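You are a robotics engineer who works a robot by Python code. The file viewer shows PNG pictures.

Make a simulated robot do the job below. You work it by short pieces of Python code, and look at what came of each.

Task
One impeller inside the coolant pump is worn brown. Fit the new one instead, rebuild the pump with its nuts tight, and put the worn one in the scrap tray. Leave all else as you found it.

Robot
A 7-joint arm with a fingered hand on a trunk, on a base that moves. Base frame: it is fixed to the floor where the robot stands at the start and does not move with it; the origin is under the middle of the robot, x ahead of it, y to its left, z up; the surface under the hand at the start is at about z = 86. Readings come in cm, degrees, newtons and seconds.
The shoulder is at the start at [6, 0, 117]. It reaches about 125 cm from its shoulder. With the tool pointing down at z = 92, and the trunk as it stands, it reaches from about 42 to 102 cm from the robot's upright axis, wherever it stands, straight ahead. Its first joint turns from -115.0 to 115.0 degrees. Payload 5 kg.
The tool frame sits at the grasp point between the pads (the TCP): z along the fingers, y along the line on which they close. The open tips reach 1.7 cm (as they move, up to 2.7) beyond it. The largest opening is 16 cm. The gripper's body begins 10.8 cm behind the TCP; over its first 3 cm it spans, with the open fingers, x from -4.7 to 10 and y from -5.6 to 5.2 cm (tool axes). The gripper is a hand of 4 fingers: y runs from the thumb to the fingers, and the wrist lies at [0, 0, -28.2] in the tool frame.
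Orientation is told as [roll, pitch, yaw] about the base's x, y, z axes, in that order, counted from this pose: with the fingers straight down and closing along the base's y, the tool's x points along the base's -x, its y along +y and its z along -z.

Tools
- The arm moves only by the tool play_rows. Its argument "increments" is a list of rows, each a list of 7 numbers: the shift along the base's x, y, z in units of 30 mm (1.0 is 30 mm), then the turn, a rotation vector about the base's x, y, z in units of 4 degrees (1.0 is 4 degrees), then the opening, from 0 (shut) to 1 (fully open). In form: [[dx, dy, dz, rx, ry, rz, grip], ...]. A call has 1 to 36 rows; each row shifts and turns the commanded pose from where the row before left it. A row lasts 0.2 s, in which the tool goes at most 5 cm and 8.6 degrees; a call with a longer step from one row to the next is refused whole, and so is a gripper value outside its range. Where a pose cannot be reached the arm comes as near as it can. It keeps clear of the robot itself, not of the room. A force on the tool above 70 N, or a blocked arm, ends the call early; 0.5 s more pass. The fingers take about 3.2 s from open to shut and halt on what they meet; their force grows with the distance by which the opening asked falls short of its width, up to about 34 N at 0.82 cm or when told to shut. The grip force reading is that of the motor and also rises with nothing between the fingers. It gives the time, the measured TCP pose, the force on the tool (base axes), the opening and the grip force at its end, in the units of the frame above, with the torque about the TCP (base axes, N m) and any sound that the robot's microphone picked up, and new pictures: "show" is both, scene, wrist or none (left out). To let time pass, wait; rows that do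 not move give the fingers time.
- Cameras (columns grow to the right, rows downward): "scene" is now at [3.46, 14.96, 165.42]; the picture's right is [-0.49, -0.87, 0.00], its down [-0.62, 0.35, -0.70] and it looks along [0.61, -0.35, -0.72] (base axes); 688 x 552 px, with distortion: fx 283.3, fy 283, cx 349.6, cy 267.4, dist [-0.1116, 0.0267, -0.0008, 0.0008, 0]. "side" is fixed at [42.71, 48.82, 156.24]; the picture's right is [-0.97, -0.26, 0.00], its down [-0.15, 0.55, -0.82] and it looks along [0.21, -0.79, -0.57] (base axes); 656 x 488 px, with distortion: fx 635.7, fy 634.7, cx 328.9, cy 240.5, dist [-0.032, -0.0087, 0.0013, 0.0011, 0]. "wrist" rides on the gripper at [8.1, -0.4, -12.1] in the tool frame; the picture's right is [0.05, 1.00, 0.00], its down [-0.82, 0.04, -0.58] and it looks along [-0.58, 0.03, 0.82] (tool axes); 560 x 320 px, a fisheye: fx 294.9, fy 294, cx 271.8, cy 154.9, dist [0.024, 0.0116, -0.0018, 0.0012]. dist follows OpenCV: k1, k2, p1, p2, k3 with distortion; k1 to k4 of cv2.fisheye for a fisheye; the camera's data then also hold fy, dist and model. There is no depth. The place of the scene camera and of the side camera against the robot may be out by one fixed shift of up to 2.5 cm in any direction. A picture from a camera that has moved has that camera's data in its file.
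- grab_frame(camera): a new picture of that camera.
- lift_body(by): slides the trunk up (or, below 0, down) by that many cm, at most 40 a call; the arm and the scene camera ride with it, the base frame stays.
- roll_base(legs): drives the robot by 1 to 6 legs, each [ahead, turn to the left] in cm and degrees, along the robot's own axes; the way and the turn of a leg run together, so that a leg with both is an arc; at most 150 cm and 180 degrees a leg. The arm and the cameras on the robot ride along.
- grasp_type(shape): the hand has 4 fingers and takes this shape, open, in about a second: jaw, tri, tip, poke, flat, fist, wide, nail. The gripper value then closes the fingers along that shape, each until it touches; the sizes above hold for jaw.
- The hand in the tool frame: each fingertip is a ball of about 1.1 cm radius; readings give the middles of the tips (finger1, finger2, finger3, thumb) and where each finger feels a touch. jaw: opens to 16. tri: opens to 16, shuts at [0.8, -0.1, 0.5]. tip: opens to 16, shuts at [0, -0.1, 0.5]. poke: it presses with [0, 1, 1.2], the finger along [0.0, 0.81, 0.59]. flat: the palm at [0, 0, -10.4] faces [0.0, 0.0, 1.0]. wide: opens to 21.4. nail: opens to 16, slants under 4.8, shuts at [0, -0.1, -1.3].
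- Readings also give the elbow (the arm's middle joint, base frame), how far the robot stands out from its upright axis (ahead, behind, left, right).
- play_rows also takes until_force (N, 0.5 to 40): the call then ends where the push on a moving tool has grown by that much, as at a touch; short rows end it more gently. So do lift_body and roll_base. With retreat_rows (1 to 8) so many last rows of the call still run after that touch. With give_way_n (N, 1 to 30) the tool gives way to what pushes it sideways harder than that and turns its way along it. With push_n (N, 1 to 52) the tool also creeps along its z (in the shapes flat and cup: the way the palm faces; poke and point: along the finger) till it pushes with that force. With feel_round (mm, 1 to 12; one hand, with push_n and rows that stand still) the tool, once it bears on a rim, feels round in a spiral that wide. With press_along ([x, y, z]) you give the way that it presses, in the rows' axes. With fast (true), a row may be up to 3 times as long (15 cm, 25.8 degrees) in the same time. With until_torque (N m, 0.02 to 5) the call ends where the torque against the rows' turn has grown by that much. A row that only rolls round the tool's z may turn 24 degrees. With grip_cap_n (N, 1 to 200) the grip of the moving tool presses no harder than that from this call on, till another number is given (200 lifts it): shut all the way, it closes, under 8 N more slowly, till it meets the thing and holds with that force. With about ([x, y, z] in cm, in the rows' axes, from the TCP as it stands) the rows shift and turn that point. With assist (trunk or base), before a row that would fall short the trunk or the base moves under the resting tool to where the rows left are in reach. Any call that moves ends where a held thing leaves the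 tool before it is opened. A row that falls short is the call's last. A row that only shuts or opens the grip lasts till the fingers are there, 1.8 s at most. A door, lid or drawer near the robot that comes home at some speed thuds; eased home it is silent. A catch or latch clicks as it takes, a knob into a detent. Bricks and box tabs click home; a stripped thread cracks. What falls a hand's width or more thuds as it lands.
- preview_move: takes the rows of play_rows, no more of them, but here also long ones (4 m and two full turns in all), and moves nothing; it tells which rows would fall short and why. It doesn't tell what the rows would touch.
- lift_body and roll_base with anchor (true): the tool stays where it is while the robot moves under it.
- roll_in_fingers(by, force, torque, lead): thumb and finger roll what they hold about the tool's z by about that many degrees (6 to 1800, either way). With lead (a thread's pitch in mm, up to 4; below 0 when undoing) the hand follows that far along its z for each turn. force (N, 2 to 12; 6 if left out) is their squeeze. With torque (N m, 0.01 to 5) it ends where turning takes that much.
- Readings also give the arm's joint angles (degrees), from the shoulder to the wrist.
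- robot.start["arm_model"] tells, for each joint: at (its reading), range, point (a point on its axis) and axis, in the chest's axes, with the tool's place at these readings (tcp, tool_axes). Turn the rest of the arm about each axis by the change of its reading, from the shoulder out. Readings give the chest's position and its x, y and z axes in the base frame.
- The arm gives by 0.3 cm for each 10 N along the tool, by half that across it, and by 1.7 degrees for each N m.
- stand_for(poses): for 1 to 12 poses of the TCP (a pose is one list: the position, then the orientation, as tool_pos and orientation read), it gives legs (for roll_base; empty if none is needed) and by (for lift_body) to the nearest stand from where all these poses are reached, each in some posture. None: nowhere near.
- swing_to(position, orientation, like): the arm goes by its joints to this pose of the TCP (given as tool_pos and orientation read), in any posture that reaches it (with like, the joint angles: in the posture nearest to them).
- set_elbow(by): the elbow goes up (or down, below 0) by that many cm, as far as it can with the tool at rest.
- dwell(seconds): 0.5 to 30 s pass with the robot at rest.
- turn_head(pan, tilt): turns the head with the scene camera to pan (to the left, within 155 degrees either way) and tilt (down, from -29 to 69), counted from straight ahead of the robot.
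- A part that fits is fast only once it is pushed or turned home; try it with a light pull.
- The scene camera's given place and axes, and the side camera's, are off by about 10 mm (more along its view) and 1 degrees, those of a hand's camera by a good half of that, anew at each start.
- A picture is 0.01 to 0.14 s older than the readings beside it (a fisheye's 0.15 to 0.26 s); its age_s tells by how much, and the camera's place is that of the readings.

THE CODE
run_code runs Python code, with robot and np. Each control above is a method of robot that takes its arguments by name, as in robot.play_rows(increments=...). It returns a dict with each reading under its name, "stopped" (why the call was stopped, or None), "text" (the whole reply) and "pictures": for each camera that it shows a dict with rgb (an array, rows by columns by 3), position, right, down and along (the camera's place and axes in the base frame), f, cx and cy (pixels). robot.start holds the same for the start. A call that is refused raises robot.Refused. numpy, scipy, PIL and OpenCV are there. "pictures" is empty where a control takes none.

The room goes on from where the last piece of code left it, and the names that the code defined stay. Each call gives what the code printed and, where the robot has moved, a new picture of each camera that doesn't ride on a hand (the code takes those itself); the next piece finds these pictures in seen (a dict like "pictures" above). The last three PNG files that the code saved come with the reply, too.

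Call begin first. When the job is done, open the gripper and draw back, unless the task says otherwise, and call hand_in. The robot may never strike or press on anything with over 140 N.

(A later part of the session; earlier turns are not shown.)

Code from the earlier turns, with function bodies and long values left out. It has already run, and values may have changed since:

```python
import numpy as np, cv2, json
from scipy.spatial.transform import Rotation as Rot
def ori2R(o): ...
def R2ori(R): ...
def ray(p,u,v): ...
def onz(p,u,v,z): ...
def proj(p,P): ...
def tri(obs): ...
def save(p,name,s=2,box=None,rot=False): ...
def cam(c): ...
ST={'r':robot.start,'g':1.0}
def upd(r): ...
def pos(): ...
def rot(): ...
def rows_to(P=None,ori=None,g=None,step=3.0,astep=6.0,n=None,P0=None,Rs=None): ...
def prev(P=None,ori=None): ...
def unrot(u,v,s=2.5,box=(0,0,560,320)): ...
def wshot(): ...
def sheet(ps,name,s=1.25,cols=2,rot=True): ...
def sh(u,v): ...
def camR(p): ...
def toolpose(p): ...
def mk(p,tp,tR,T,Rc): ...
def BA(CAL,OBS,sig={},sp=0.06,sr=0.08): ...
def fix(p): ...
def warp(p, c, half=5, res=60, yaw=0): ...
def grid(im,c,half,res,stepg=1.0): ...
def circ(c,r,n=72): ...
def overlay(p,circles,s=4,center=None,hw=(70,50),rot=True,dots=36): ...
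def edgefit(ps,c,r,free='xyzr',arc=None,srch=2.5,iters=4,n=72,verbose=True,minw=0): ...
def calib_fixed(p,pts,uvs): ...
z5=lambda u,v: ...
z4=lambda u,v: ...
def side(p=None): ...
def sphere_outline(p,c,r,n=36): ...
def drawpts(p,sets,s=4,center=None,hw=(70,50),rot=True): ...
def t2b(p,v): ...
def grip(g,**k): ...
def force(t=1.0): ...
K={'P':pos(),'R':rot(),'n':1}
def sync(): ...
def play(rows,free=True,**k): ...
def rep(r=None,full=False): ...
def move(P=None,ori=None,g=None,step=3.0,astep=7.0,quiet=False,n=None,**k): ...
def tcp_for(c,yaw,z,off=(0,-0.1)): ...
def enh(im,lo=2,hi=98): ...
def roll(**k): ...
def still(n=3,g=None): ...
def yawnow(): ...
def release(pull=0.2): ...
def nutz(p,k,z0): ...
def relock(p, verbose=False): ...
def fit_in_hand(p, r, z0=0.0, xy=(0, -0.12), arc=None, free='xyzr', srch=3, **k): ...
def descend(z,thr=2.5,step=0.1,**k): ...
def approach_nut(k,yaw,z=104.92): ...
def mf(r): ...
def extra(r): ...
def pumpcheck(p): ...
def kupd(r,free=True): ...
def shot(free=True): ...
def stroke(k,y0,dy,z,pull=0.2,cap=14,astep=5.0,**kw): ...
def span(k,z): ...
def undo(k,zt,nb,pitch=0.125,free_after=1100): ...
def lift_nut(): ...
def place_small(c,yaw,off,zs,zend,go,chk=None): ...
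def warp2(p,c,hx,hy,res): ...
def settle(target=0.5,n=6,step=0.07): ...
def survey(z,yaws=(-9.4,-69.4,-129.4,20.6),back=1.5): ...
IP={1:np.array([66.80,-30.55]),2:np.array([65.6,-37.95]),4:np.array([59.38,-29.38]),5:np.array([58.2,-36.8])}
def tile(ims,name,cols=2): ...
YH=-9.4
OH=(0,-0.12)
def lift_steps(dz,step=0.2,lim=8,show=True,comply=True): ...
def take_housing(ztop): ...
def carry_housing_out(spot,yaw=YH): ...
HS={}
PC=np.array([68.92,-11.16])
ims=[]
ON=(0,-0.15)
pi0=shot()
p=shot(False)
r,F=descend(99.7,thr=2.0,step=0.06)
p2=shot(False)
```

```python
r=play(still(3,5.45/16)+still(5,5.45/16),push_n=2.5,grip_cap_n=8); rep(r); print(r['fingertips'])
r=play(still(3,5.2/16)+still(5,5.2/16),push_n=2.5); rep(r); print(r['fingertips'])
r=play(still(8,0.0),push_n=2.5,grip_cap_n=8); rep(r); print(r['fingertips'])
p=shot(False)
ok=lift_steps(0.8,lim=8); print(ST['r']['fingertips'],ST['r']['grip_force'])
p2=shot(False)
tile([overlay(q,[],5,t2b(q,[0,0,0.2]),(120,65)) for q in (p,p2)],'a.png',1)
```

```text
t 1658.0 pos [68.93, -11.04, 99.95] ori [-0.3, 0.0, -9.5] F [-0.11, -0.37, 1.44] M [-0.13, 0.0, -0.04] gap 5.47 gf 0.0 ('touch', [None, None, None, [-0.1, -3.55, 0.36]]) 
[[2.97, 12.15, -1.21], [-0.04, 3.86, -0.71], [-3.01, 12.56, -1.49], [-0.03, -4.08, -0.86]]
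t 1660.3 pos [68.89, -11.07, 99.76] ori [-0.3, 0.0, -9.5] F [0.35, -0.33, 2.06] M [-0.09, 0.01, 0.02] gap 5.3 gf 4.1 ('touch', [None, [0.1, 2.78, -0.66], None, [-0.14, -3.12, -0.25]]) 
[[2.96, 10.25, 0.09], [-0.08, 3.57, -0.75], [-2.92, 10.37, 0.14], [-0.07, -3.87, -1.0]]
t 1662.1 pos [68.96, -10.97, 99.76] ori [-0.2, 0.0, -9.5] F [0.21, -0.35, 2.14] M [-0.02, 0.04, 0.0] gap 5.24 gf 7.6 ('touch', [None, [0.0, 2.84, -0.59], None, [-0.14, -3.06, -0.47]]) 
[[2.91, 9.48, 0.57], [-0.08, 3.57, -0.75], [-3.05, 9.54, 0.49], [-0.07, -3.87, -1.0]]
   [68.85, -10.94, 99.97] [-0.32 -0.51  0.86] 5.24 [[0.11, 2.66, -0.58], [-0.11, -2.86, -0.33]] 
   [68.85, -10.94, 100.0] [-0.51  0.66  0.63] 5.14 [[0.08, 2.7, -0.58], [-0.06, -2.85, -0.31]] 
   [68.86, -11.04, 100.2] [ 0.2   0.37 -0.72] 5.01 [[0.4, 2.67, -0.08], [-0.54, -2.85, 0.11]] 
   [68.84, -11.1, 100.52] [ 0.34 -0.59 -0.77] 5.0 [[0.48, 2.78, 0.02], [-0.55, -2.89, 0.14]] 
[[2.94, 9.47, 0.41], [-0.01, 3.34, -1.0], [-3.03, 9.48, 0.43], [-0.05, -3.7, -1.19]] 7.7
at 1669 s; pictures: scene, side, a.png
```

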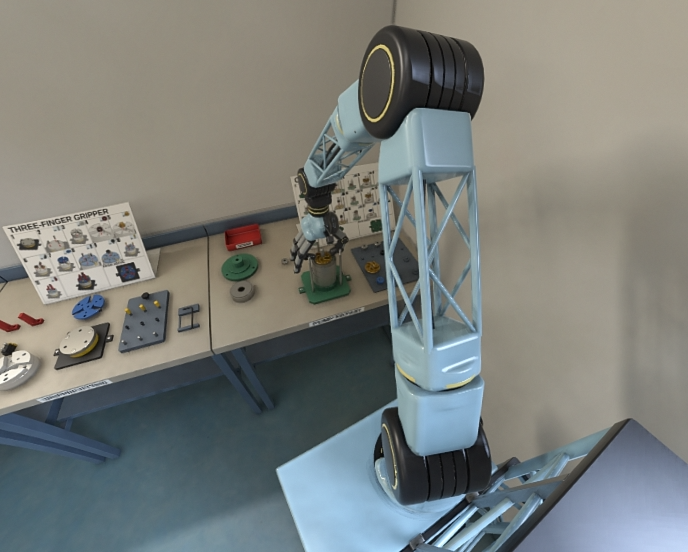

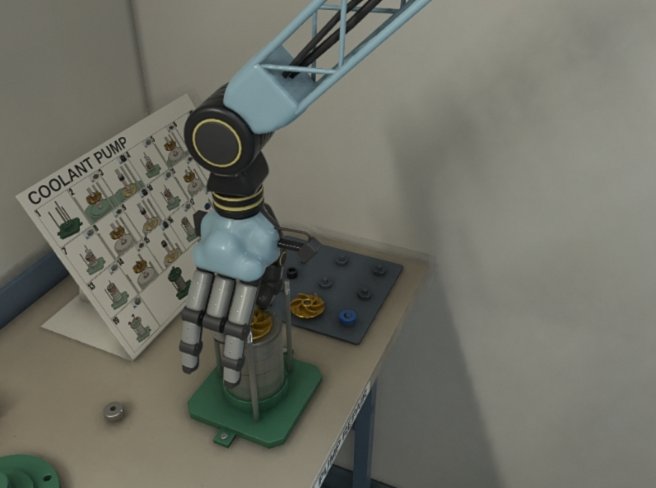

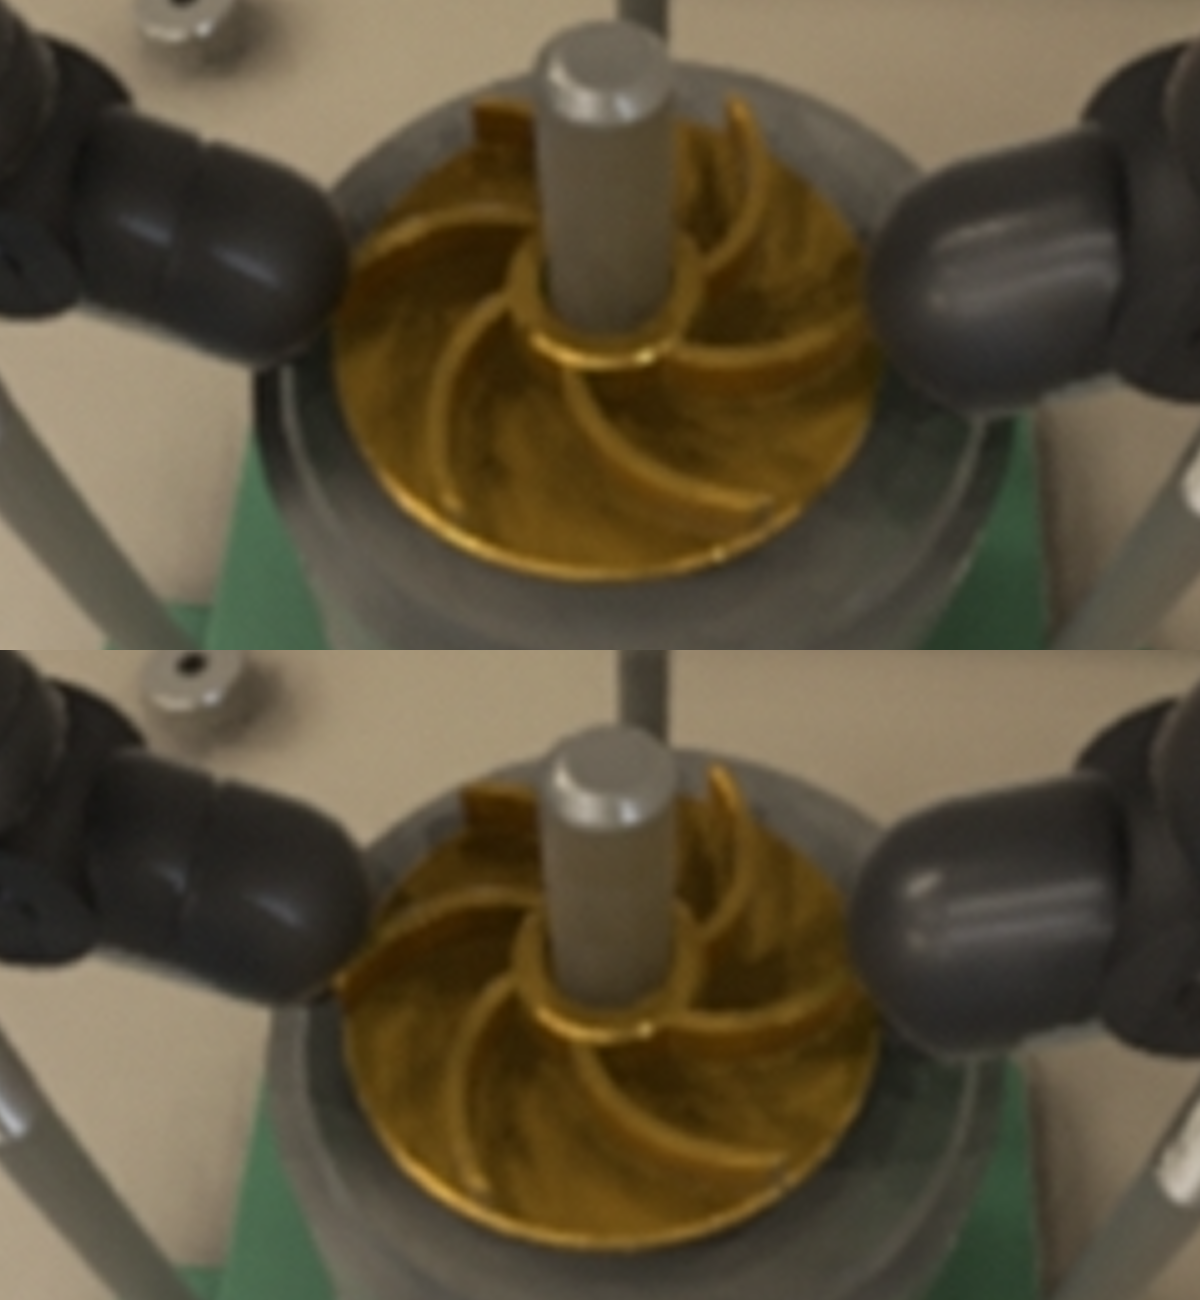

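```python
r=play(still(6,0.0),free=False,grip_cap_n=13); rep(r); print(r['fingertips'])
ok=lift_steps(0.8,lim=8); print(ST['r']['fingertips'],ST['r']['grip_force'])
p=shot(False)
r=upd(robot.dwell(seconds=10)); rep(r); print(r['fingertips'])
p2=shot(False)
def hubfit(p,z): return fit_in_hand(p,2.95,z,free='xy',arc=[(-60,60)],srch=4)
print(hubfit(p,0.7),hubfit(p2,0.7))
tile([overlay(q,[],5,t2b(q,[0,0,0.2]),(120,65)) for q in (p,p2)],'a.png',1)
```

```text
t 1670.8 pos [68.84, -11.13, 100.5] ori [-0.1, 0.1, -9.4] F [0.2, -0.45, -1.04] M [0.01, 0.03, 0.0] gap 4.95 gf 12.7 ('touch', [None, [0.49, 2.86, -0.07], None, [-0.62, -2.86, -0.03]]) 
[[2.94, 9.47, 0.41], [0.06, 3.33, -1.02], [-3.01, 9.4, 0.36], [0.03, -3.64, -1.17]]
   [68.82, -11.06, 100.74] [-0.09 -0.77 -0.88] 4.57 [[-0.46, 2.83, -0.06], [0.63, -2.74, -0.01]] 
   [68.91, -11.09, 100.84] [-0.1  -0.37 -1.05] 4.57 [[-0.35, 2.78, 0.04], [0.5, -2.85, 0.02]] 
   [69.02, -11.15, 100.96] [-0.5  -0.19 -0.61] 4.57 [[-0.36, 2.8, -0.09], [0.38, -2.8, -0.01]] 
   [69.08, -11.07, 101.25] [-0.1  -0.58 -0.88] 4.57 [[-0.29, 2.8, 0.05], [0.41, -2.84, 0.01]] 
[[2.94, 9.47, 0.41], [0.06, 3.33, -1.02], [-3.01, 9.4, 0.36], [0.02, -3.61, -1.38]] 12.8
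t 1686.7 pos [69.08, -11.07, 101.24] ori [-0.1, 0.1, -9.3] F [0.02, -0.06, -0.73] M [-0.01, -0.02, 0.02] gap 4.68 gf 13.2 ('touch', [None, [-0.38, 2.82, -0.12], None, [0.43, -2.74, -0.01]]) 
[[2.94, 9.47, 0.41], [0.06, 3.33, -1.02], [-3.01, 9.4, 0.36], [0.02, -3.61, -1.38]]
[-0.04196783 -0.0761905   0.7         2.95      ] [-0.05333204 -0.0796866   0.7         2.95      ]
at 1688 s; pictures: scene, side, a.png
```

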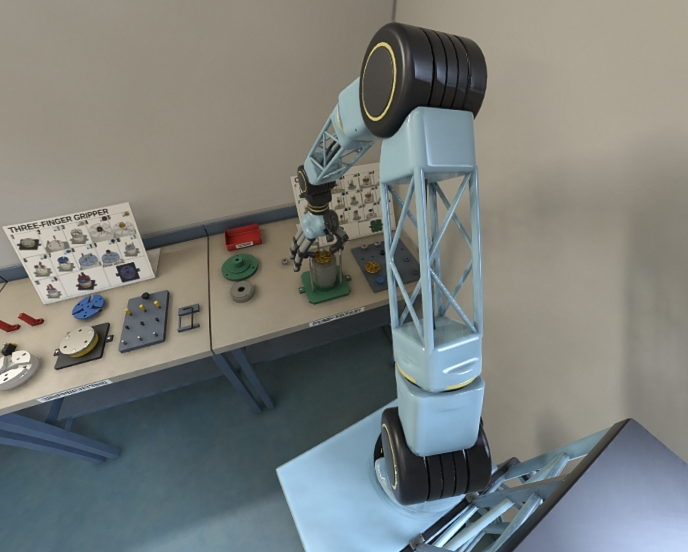

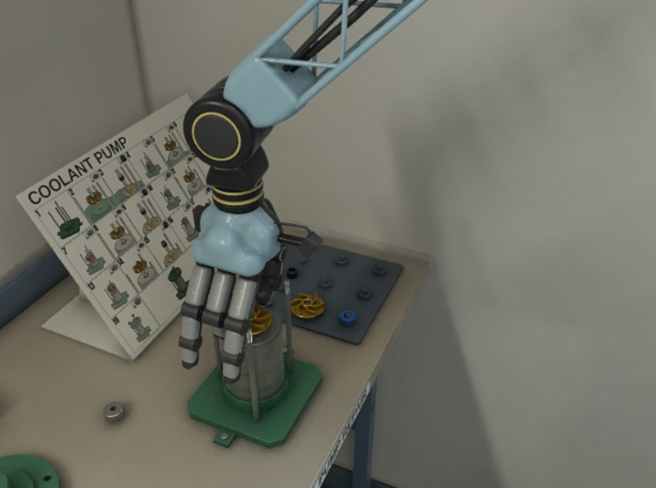

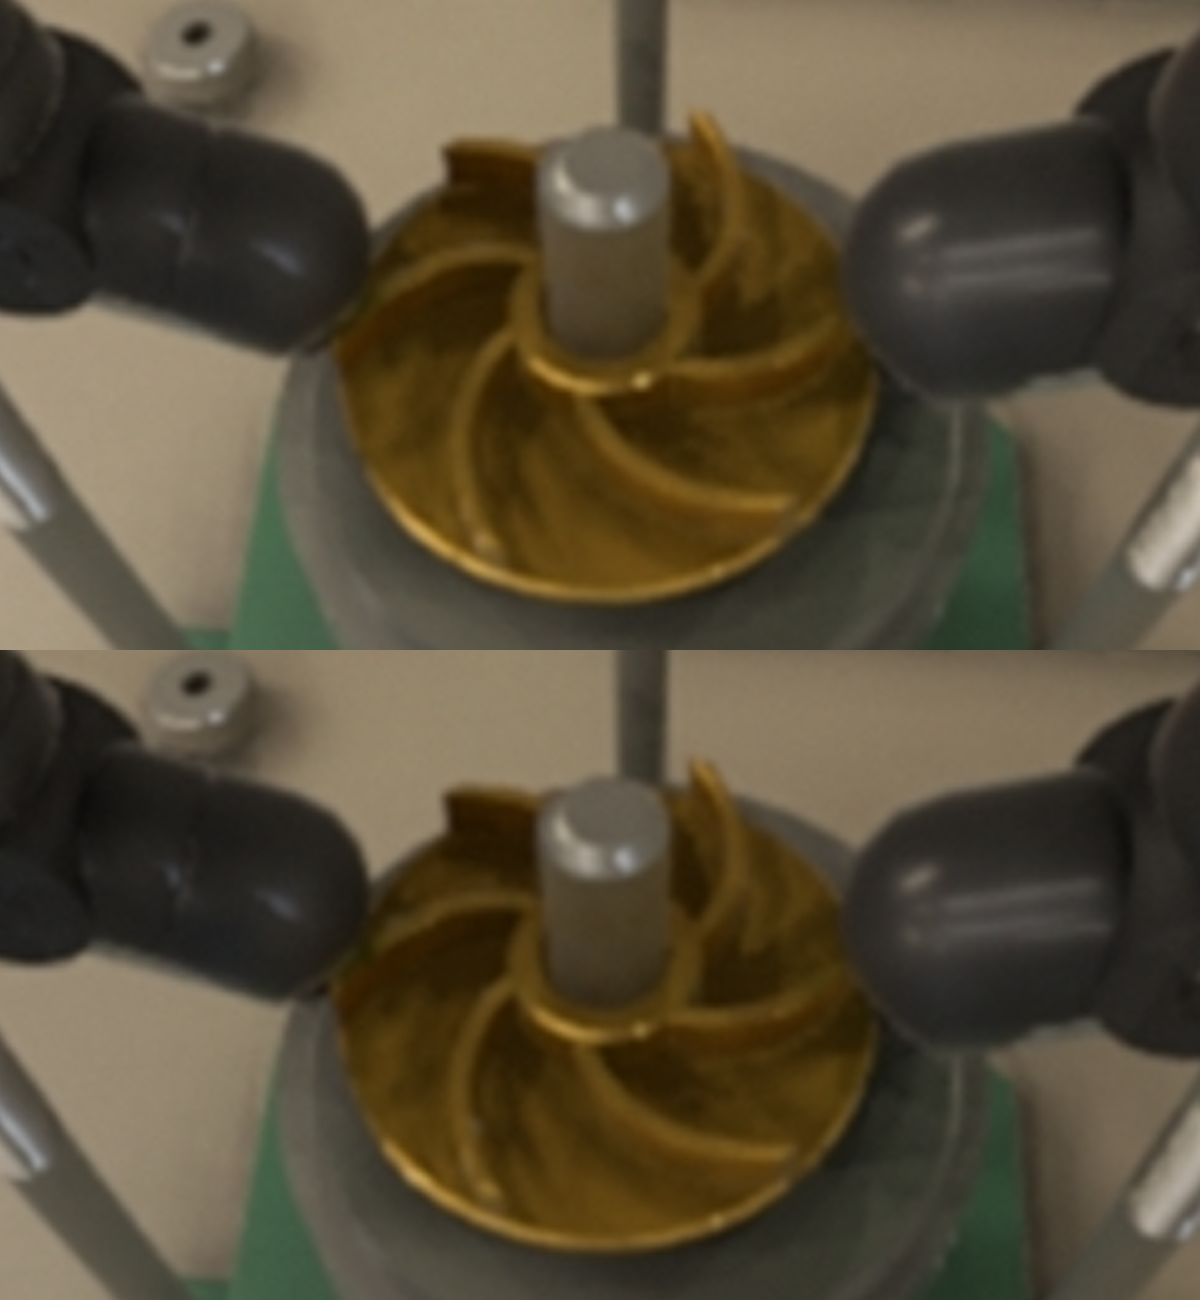

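```python
def smooth(P,ori=None,vmax=1.2,wmax=2.5,quiet=True,**k):
    # rows with a gentle start and stop
    d=np.array(P,float)-K['P']; rv=np.zeros(3) if ori is None else Rot.from_matrix(ori2R(ori)@K['R'].T).as_rotvec(degrees=True)
    n=int(np.clip(np.ceil(1.3*max(np.linalg.norm(d)/vmax,np.linalg.norm(rv)/wmax))+2,3,36))
    w=np.minimum(1,np.minimum(np.arange(1,n+1),np.arange(n,0,-1))/4.0); w/=w.sum()
    r=play([[*(d*x/3),*(rv*x/4),ST['g']] for x in w],**k)
    if not quiet or extra(r): rep(r)
    return r
sync()
r=move([K['P'][0],K['P'][1],105.2],None,step=0.2,until_force=4,free=False)
assert not extra(r)
r=smooth([K['P'][0],K['P'][1],108],vmax=0.6); p=shot(); print(hubfit(p,0.7),ST['r']['finger_gap'],ST['r']['touch'])
r=smooth([61,-33,108],[0,0,30]); assert not extra(r)
r=smooth([*(IP[5]+[3,2.5]),95],[0,0,42],quiet=False); m1=shot()
a=fit_in_hand(m1,0.65,-0.3,(0,-0.08),free='xy',srch=2); print(a,hubfit(m1,0.7))
edgefit([m1],[*IP[5],88.0],0.46,free='xy',srch=2)
tile([overlay(p,[],5,t2b(p,[0,0,1.2]),(80,70)),overlay(m1,[([*IP[5],88.0],0.46)],4,t2b(m1,[2,0,2]),(100,88))],'a.png',2)
```

```text
t 1692.0 pos [68.81, -11.12, 105.27] ori [-0.1, 0.1, -9.4] F [0.6, -0.4, -0.1] M [-0.02, -0.01, 0.02] gap 4.68 gf 12.7 ('touch', [None, [-0.09, 2.74, -0.07], None, [-0.01, -2.79, 0.01]]) 
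[-0.21360615 -0.06598811  0.7         2.95      ] 4.68 [None, [-0.14, 2.81, -0.12], None, [0.02, -2.75, 0.0]]
t 1704.6 pos [61.2, -34.28, 95.02] ori [-0.1, 0.3, 42.0] F [0.6, -0.3, -1.3] M [-0.04, -0.03, 0.04] gap 4.68 gf 12.7 ('touch', [None, [-0.12, 2.82, -0.13], None, [0.02, -2.79, 0.06]]) 
[ 0.10834927 -0.10533764 -0.3         0.65      ] [-0.07300039 -0.05214216  0.7         2.95      ]
circle [ 58.195 -36.785  88.      0.46 ] med 0.28 n 72
at 1706 s; pictures: scene, side, a.png
```

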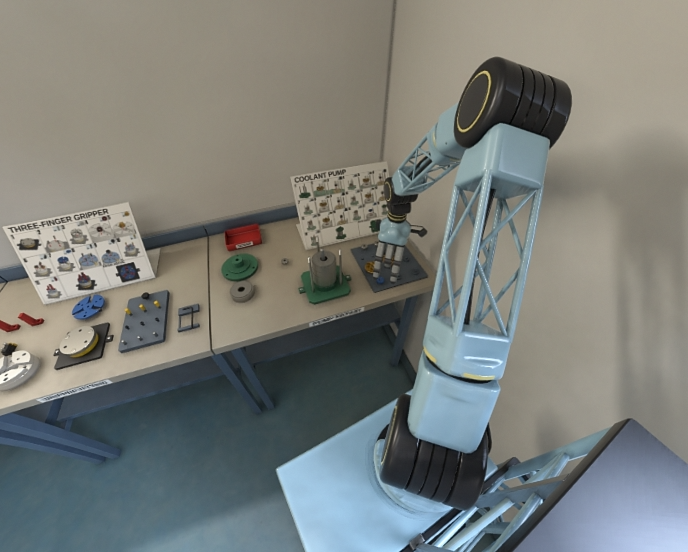

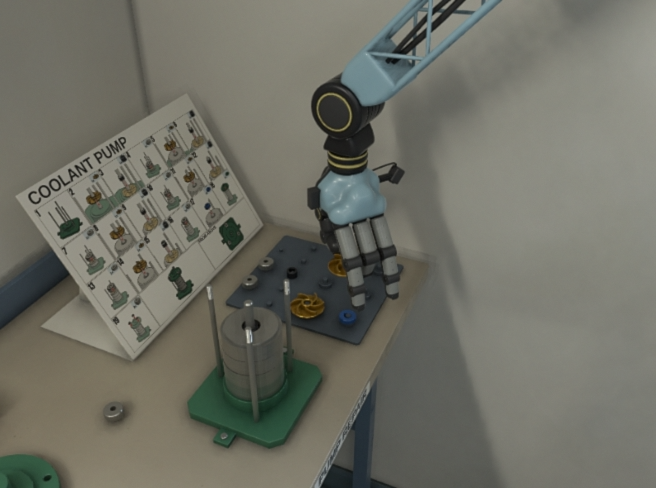

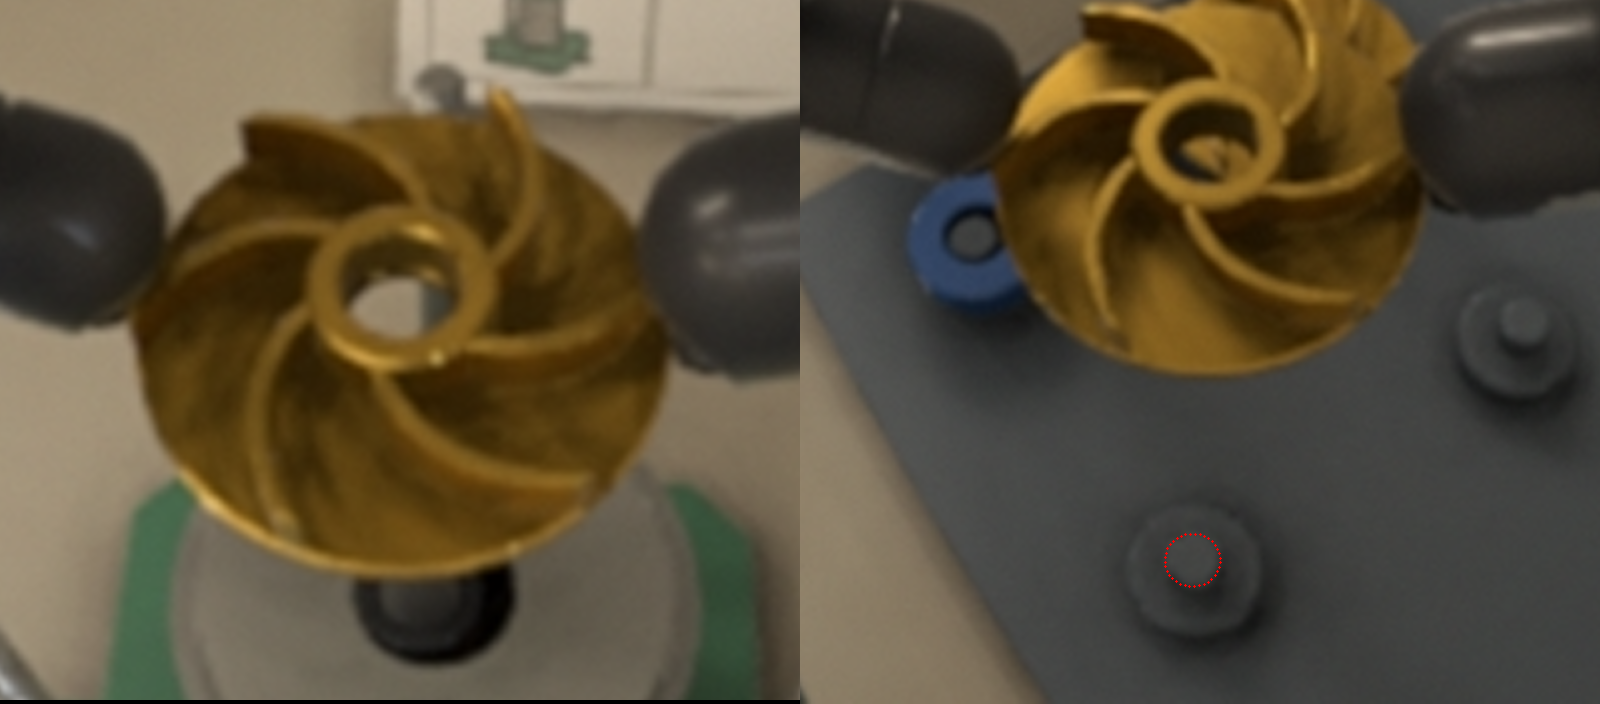

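```python
off=(0.0,-0.07)
smooth(tcp_for(IP[5],42,91,off),[0,0,42],vmax=0.8)
move(tcp_for(IP[5],42,89.8,off),[0,0,42],step=0.4,quiet=True)
move(tcp_for(IP[5],42,89.4,off),[0,0,42],step=0.3,quiet=True)
p=shot()
move(tcp_for(IP[5],42,89.25,off),[0,0,42],step=0.3,quiet=True)
r,F=descend(87.9,thr=2.0,step=0.07)
p2=shot(False); print(hubfit(p,0.7),hubfit(p2,0.7),ST['r']['finger_gap'])
tile([overlay(q,[([*IP[5],88.0],0.46)],5,t2b(q,[0,0,0.2]),(80,65)) for q in (p,p2)],'a.png',2)
```

```text
t 1715.9 pos [58.19, -36.74, 88.05] ori [0.1, 0.1, 42.2] F [-0.3, 0.8, 0.3] M [0.01, 0.0, 0.01] gap 4.68 gf 12.9 ('touch', [None, [-0.08, 2.8, -0.07], None, [0.09, -2.82, 0.0]]) stopped in row 18: the force on the tool changed by as much as was asked; the commanded pose now lies on the row's line, as far along as the tool got
  at [58.19, -36.74, 88.05] F [-0.34 -0.06  0.52] touch [None, [-0.07, 2.79, -0.05], None, [0.04, -2.81, 0.02]]
[-0.05589841 -0.07539717  0.7         2.95      ] [-0.06142944 -0.06695129  0.7         2.95      ] 4.68
at 1718 s; pictures: scene, side, a.png
```

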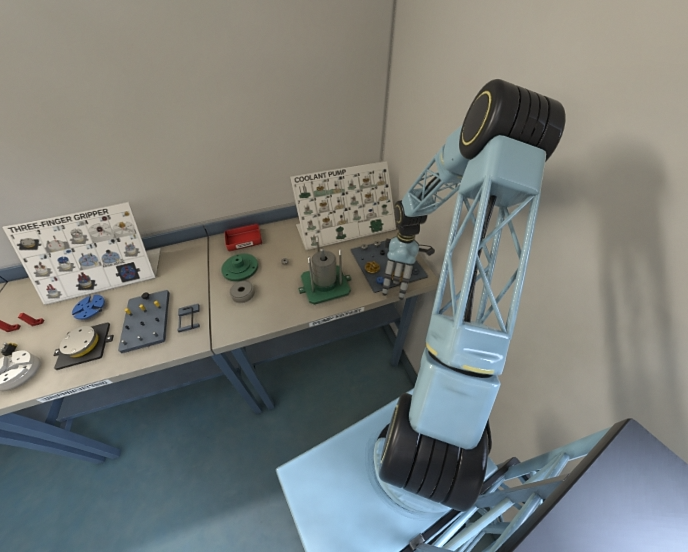

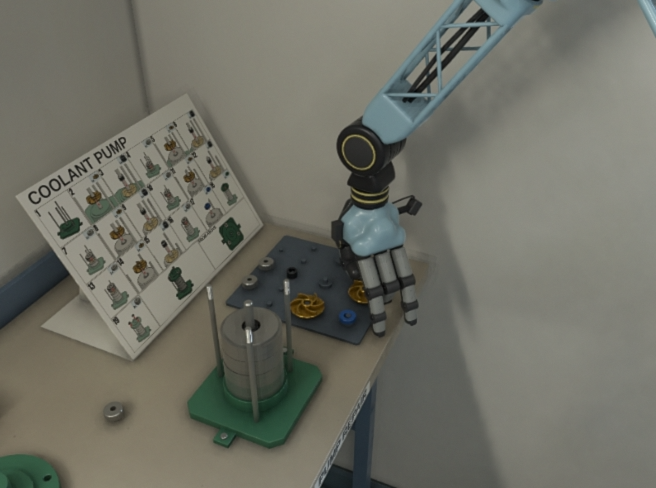

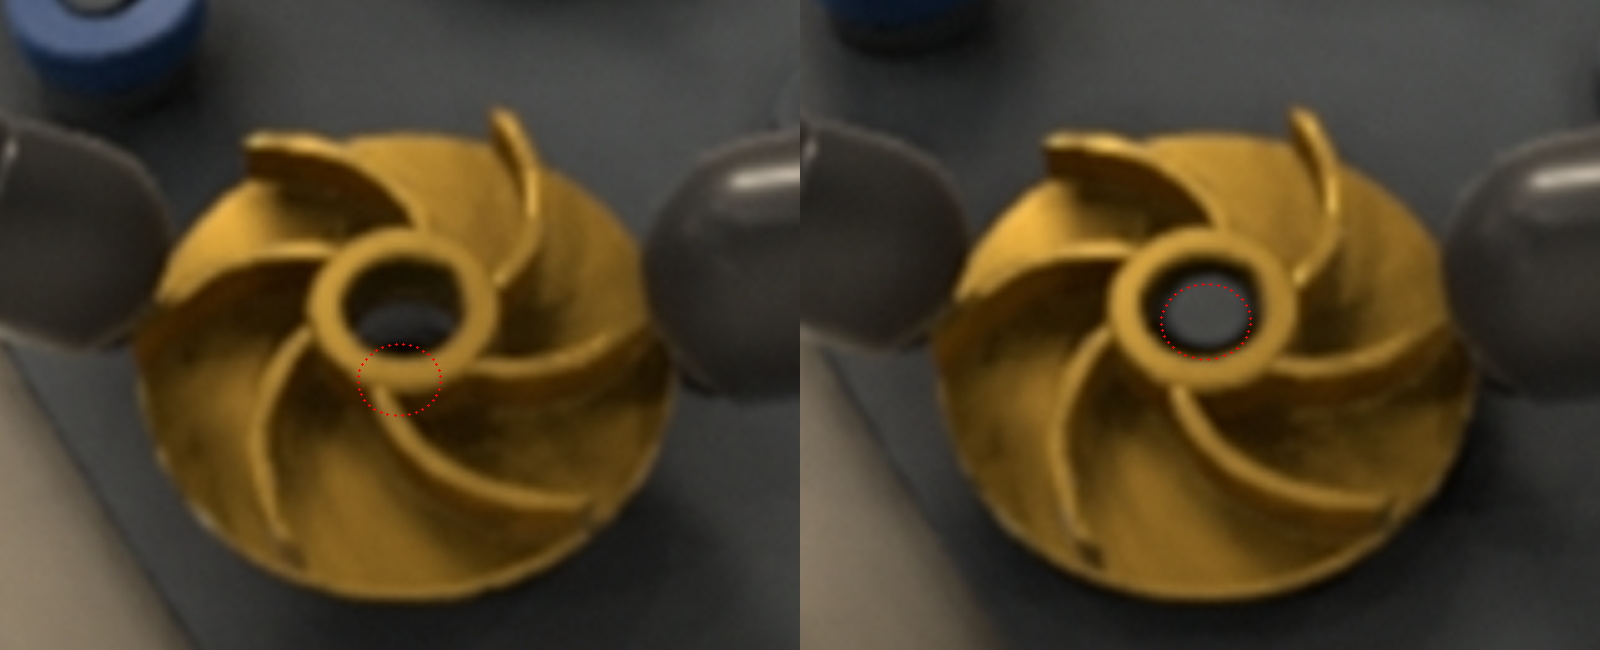

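```python
r=grip(6.2/16); rep(r); sync()
move(K['P']+[0,0,3.5],None,step=0.6,quiet=True)
pI5=shot()
move([60,-35,110],None,quiet=True)
upd(robot.grasp_type(shape='tip')); grip(9.7/16)
move([*PC,110],[0,0,YH],quiet=True)
def take_housing(ztop,yaw=YH):
    zg=ztop-0.6
    grip(9.9/16)
    move(tcp_for(PC,yaw,107.3,OH),[0,0,yaw],quiet=True)
    move(tcp_for(PC,yaw,ztop+2.8,OH),[0,0,yaw],step=0.5,quiet=True,until_force=5)
    p=shot(); x=edgefit([p],[*PC,ztop-0.05],3.69,free='xy',arc=[(-110,110)],srch=3.5)
    c=0.5*(x[:2]+PC)
    r=move(tcp_for(c,yaw,zg+0.4,OH),[0,0,yaw],step=0.4,quiet=True,until_force=4)
    if extra(r): return None
    r=move(tcp_for(c,yaw,zg,OH),[0,0,yaw],step=0.2,until_force=4)
    if extra(r): return None
    r=grip(0.0,grip_cap_n=16); rep(r); print(r['fingertips'])
    return shot(False)
ph=take_housing(99.4)
assert ph is not None
ok=lift_steps(1.0)
p2=shot(False)
tile([overlay(pI5,[],4,[*IP[5],88],(150,55))]+[overlay(q,[],4,t2b(q,[0,0,0]),(150,80)) for q in (p2,)],'a.png',1)
```

```text
t 1719.8 pos [58.2, -36.74, 88.03] ori [0.1, 0.1, 42.2] F [0.17, -0.02, -0.32] M [0.01, 0.01, -0.02] gap 6.18 gf 0.0  
circle [ 68.969 -11.399  99.35    3.69 ] med 0.16 n 63
t 1738.4 pos [68.88, -11.07, 98.8] ori [0.0, 0.0, -9.5] F [-0.8, -0.5, 0.5] M [0.01, -0.03, 0.05] gap 9.74 gf 0.0  
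t 1740.8 pos [68.87, -11.11, 98.78] ori [0.1, -0.1, -9.5] F [0.43, 0.63, -0.07] M [0.02, -0.01, 0.0] gap 7.73 gf 15.7 ('touch', [None, [-0.02, 4.07, 0.63], None, [-0.19, -4.42, 0.38]]) 
[[3.07, 9.85, 0.42], [0.01, 4.73, 0.6], [-2.99, 9.74, 0.33], [-0.02, -5.48, 0.49]]
   [68.99, -11.11, 98.96] [-0.12 -0.22 -2.75] 7.76 [[0.05, 4.03, 0.67], [-0.08, -4.43, 0.34]] 
   [68.94, -11.06, 99.05] [ 0.28  0.24 -2.68] 7.78 [[-0.01, 4.02, 0.54], [-0.16, -4.4, 0.36]] 
   [69.0, -11.07, 99.23] [-0.16  0.   -2.34] 7.78 [[0.03, 4.0, 0.61], [-0.08, -4.45, 0.45]] 
   [68.89, -11.2, 99.41] [-0.15  0.31 -3.23] 7.78 [[0.03, 3.98, 0.57], [-0.13, -4.36, 0.44]] 
   [68.89, -11.12, 99.7] [ 0.36 -0.29 -2.82] 7.78 [[0.08, 4.0, 0.62], [-0.1, -4.34, 0.46]]
at 1749 s; pictures: scene, side, a.png
```

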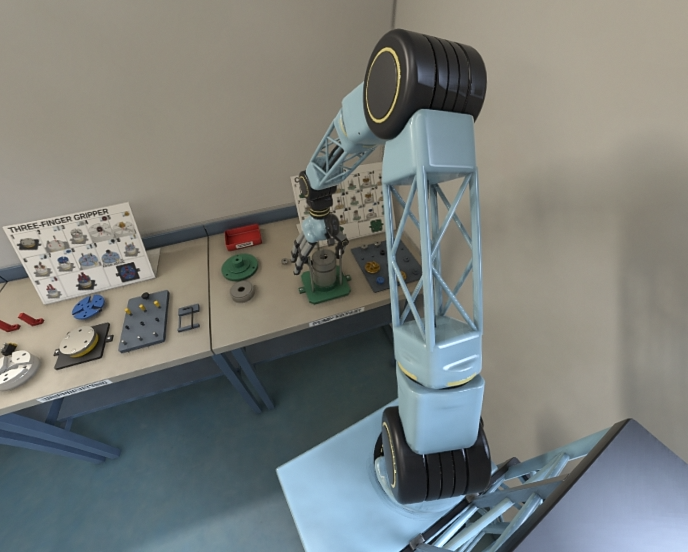

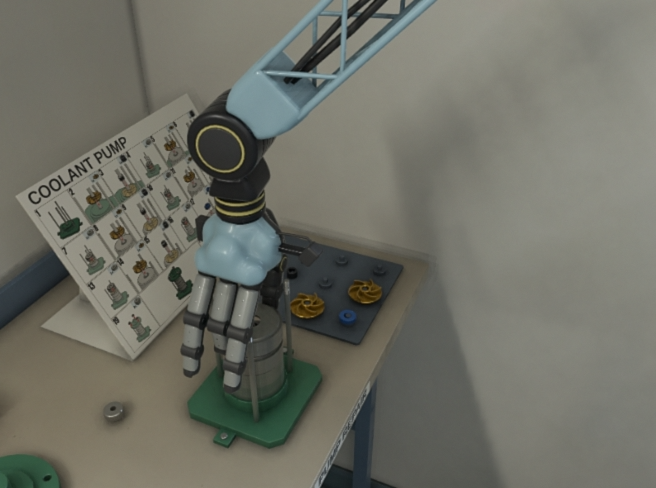

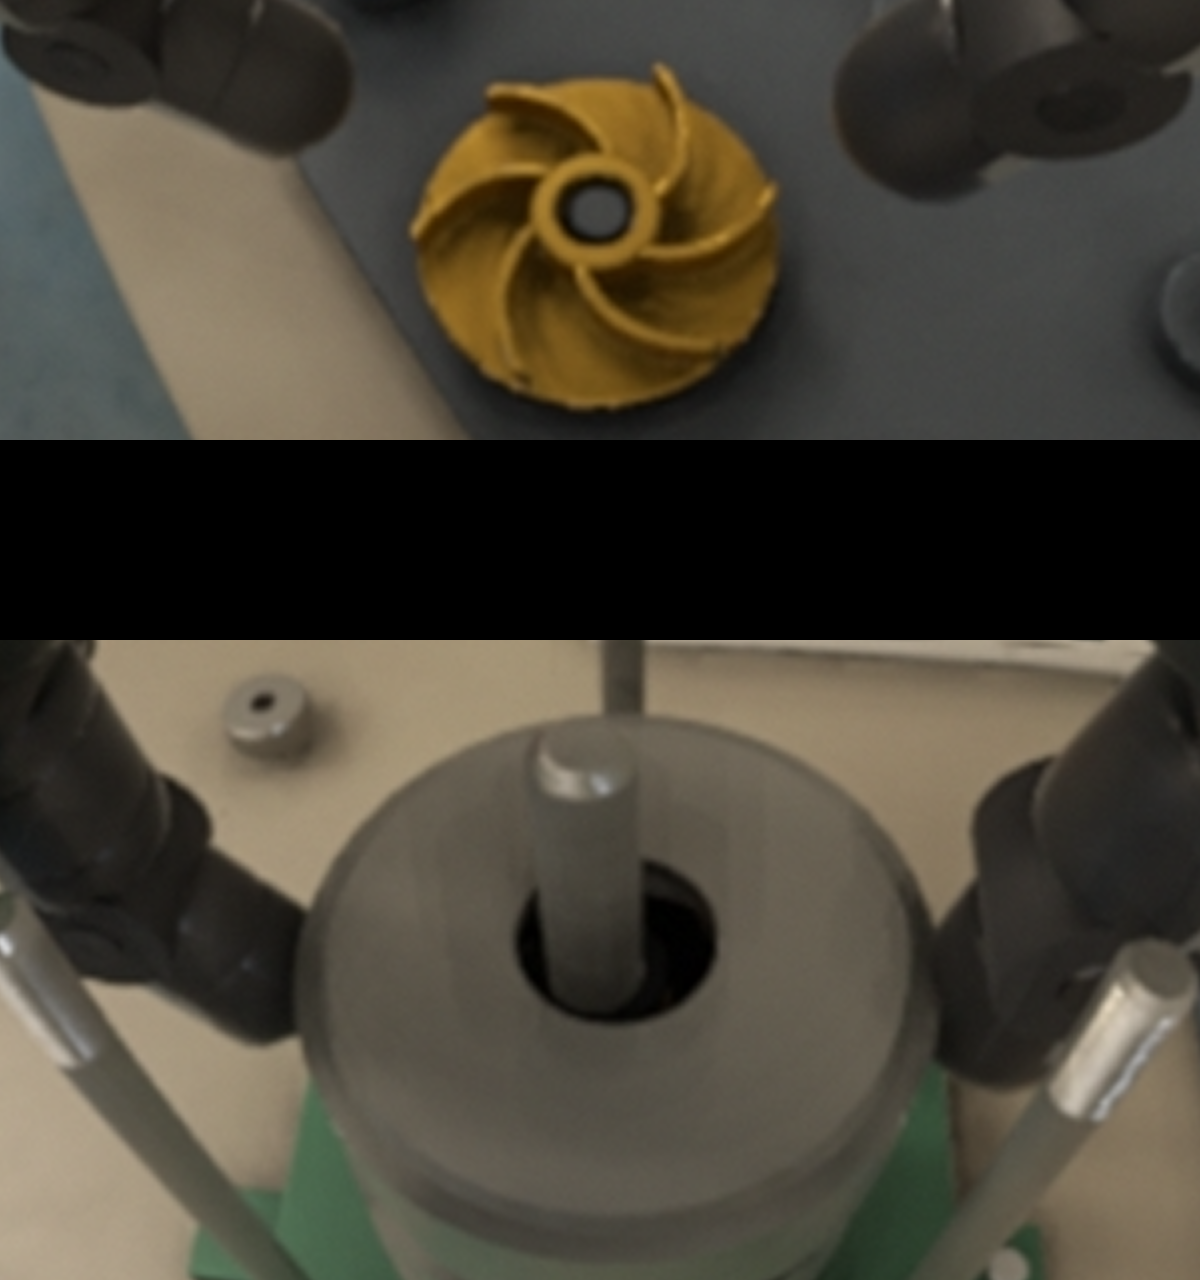

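```python
HS[4]=carry_housing_out(np.array([69.0,18.5]))
move([*(PC+[1.5,0]),110],[0,0,-9.4],quiet=True)
move([*(PC+[2.5,0]),107.5],[0,0,-9.4],quiet=True)
p=shot(); tile([overlay(p,[],5,[*PC,98.4],(120,70))],'a.png',1)
edgefit([p],[*PC,97.0],3.69,free='xy',arc=[(-100,100)],srch=3.5)
```

```text
in hand [ 0.02 -0.25 -0.6   3.68]
t 1764.6 pos [69.02, 18.37, 88.06] ori [0.3, 0.1, -9.0] F [0.4, -1.4, -1.4] M [0.03, -0.02, 0.0] gap 7.84 gf 15.9 ('touch', [None, [-0.02, 3.95, 0.69], None, [-0.06, -4.43, 0.41]]) stopped in row 15: the force on the tool changed by as much as was asked; the commanded pose now lies on the row's line, as far along as the tool got
  at [69.02, 18.37, 88.06] F [-0.37 -0.16 -1.5 ] touch [None, [-0.02, 4.08, 0.62], None, [-0.11, -4.36, 0.33]]
  settled [69.03, 18.37, 88.04] [-0.7, -0.34, -0.15]
t 1768.8 pos [69.18, 18.34, 87.96] ori [0.2, 0.1, -9.0] F [0.08, 0.11, -0.27] M [-0.02, 0.01, 0.0] gap 9.84 gf 0.1  
circle [68.864 18.539 88.7    3.684] med 0.74 n 54
circle [ 68.984 -11.269  97.      3.69 ] med 0.07 n 45
at 1777 s; pictures: scene, side, a.png
```

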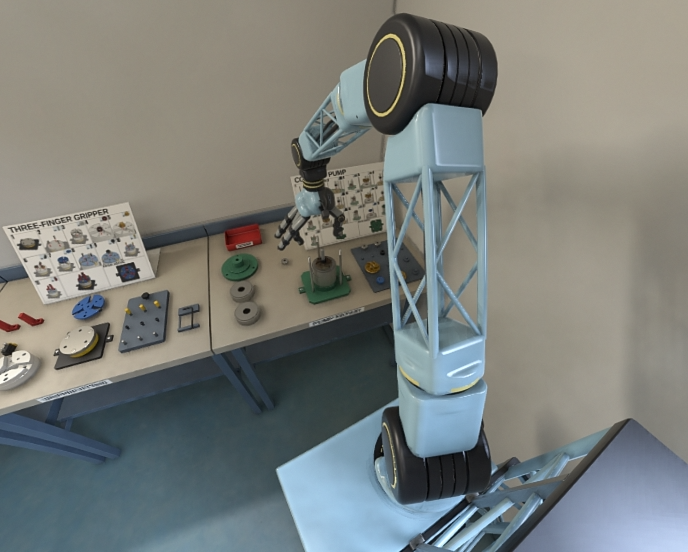

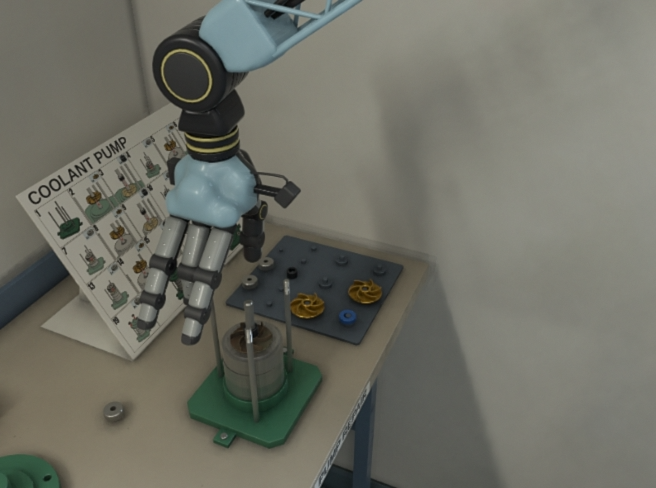

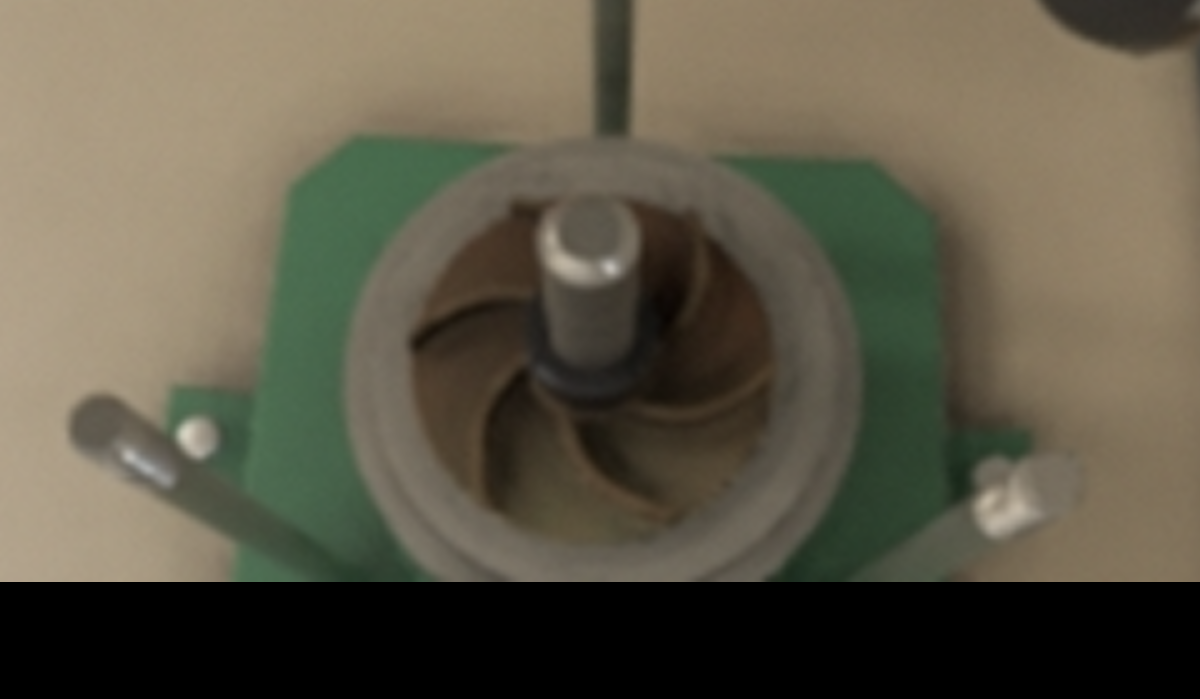

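```python
def gridplane(p,x0,ys,zs,s=3):
    im=cv2.resize(p['rgb'],None,fx=s,fy=s,interpolation=cv2.INTER_CUBIC); im=enh(im,0.5,90)[::-1,::-1].copy(); H,W=im.shape[:2]
    def px(P): uv=proj(p,[t2b(p,v) for v in P]); return np.stack([W-(uv[:,0]+0.5)*s,H-(uv[:,1]+0.5)*s],1).astype(np.int32)
    for y in ys:
        q=px([[x0,y,z] for z in np.linspace(zs[0],zs[-1],20)]); cv2.polylines(im,[q],False,(255,255,0),1); cv2.putText(im,'y%g'%y,tuple(int(v) for v in q[-1]),0,0.5,(255,0,0),1)
    for z in zs:
        q=px([[x0,y,z] for y in np.linspace(ys[0],ys[-1],20)]); cv2.polylines(im,[q],False,(0,255,255),1); cv2.putText(im,'z%g'%z,tuple(int(v) for v in q[0]),0,0.5,(255,0,0),1)
    return im
print(m1['r']['fingertips'])
tile([gridplane(m1,3.0,[3,4,5,6,7,8,9,10],[-10,-9,-8,-7,-6,-4,-2,0,2])[:, :900]],'a.png')
```

```text
[[2.94, 9.47, 0.41], [0.06, 3.33, -1.02], [-3.01, 9.4, 0.36], [0.02, -3.61, -1.38]]
at 1777 s; pictures: a.png
```

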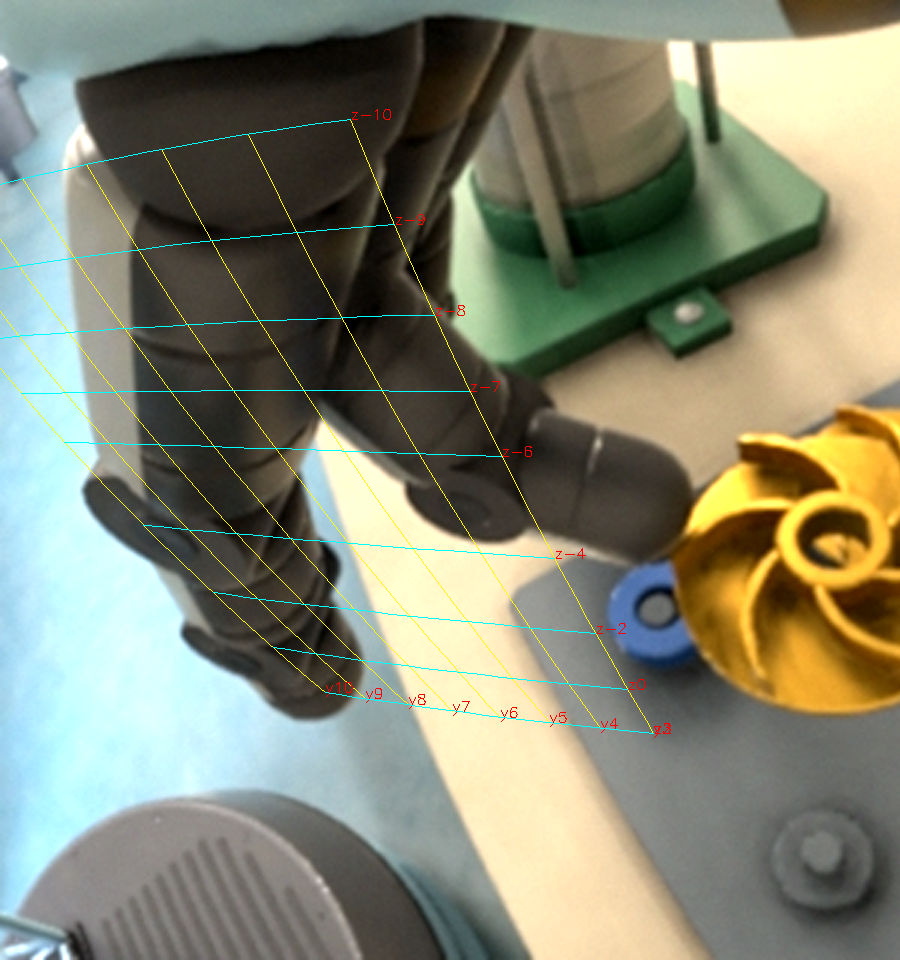

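```python
def take_spacer_pump(zimp,yaw=-11):
    grip(2.9/16)
    move(tcp_for(PC,yaw,107,OH),[0,0,yaw],quiet=True)
    move(tcp_for(PC,yaw,105.8,OH),[0,0,yaw],quiet=True)
    p=shot(); x=edgefit([p],[*PC,103.44],0.578,free='xy',arc=[(90,270)],srch=2)
    r=move(tcp_for(PC,yaw,zimp+3.0,OH),[0,0,yaw],step=0.5,quiet=True,until_force=4); assert not extra(r)
    grip(2.45/16)
    move(tcp_for(PC,yaw,zimp+2.4,OH),[0,0,yaw],quiet=True,step=0.3)
    r,F=descend(zimp+1.5,thr=2.0,step=0.06)
    play([[0,0,0.02/3,0,0,0,ST['g']]],free=False)
    r=grip(0.0,grip_cap_n=9); rep(r); print(r['fingertips'])
    return shot(False)
p=take_spacer_pump(98.1)
ok=lift_steps(1.0,lim=6)
p2=shot(False)
tile([overlay(q,[],6,t2b(q,[0,0,0.8]),(70,55)) for q in (p,p2)],'a.png',2)
```

```text
circle [ 68.912 -11.123 103.44    0.578] med 0.11 n 68
t 1790.8 pos [69.0, -11.04, 99.91] ori [-0.1, -0.1, -10.8] F [0.1, 0.3, 1.5] M [-0.01, 0.01, 0.01] gap 2.43 gf 0.1 ('touch', [None, None, None, [-0.01, -2.86, 1.85]]) stopped in row 13: the force on the tool changed by as much as was asked; the commanded pose now lies on the row's line, as far along as the tool got
  at [69.0, -11.04, 99.91] F [-0.01 -0.01  0.69] touch [None, None, None, [-0.04, -2.81, 1.88]]
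t 1794.2 pos [69.0, -11.04, 99.89] ori [-0.1, -0.1, -10.8] F [0.21, 0.08, 0.24] M [0.01, -0.02, 0.02] gap 1.64 gf 8.7 ('touch', [None, [0.04, 0.93, 0.57], None, [-0.11, -1.18, 0.47]]) 
[[3.03, 9.6, 0.41], [0.01, 1.69, 0.59], [-3.0, 10.2, 0.21], [0.08, -2.05, 0.44]]
   [69.08, -11.12, 100.09] [-0.15  0.49  0.03] 1.64 [[0.15, 0.99, 0.5], [-0.16, -1.09, 0.5]] 
   [69.03, -11.21, 100.32] [ 0.61  0.43 -0.27] 1.63 [[0.12, 0.96, 0.62], [-0.09, -1.0, 0.48]] 
   [69.06, -11.2, 100.45] [-0.03  0.31 -0.16] 1.63 [[0.18, 0.91, 0.62], [-0.1, -0.97, 0.44]] 
   [69.04, -10.98, 100.71] [0.37 0.09 0.25] 1.63 [[0.06, 0.94, 0.56], [-0.12, -1.07, 0.44]] 
   [68.96, -11.08, 101.04] [ 0.88  1.12 -0.39] 1.6 [[0.1, 0.89, 0.59], [-0.13, -0.97, 0.5]]
at 1802 s; pictures: scene, side, a.png
```

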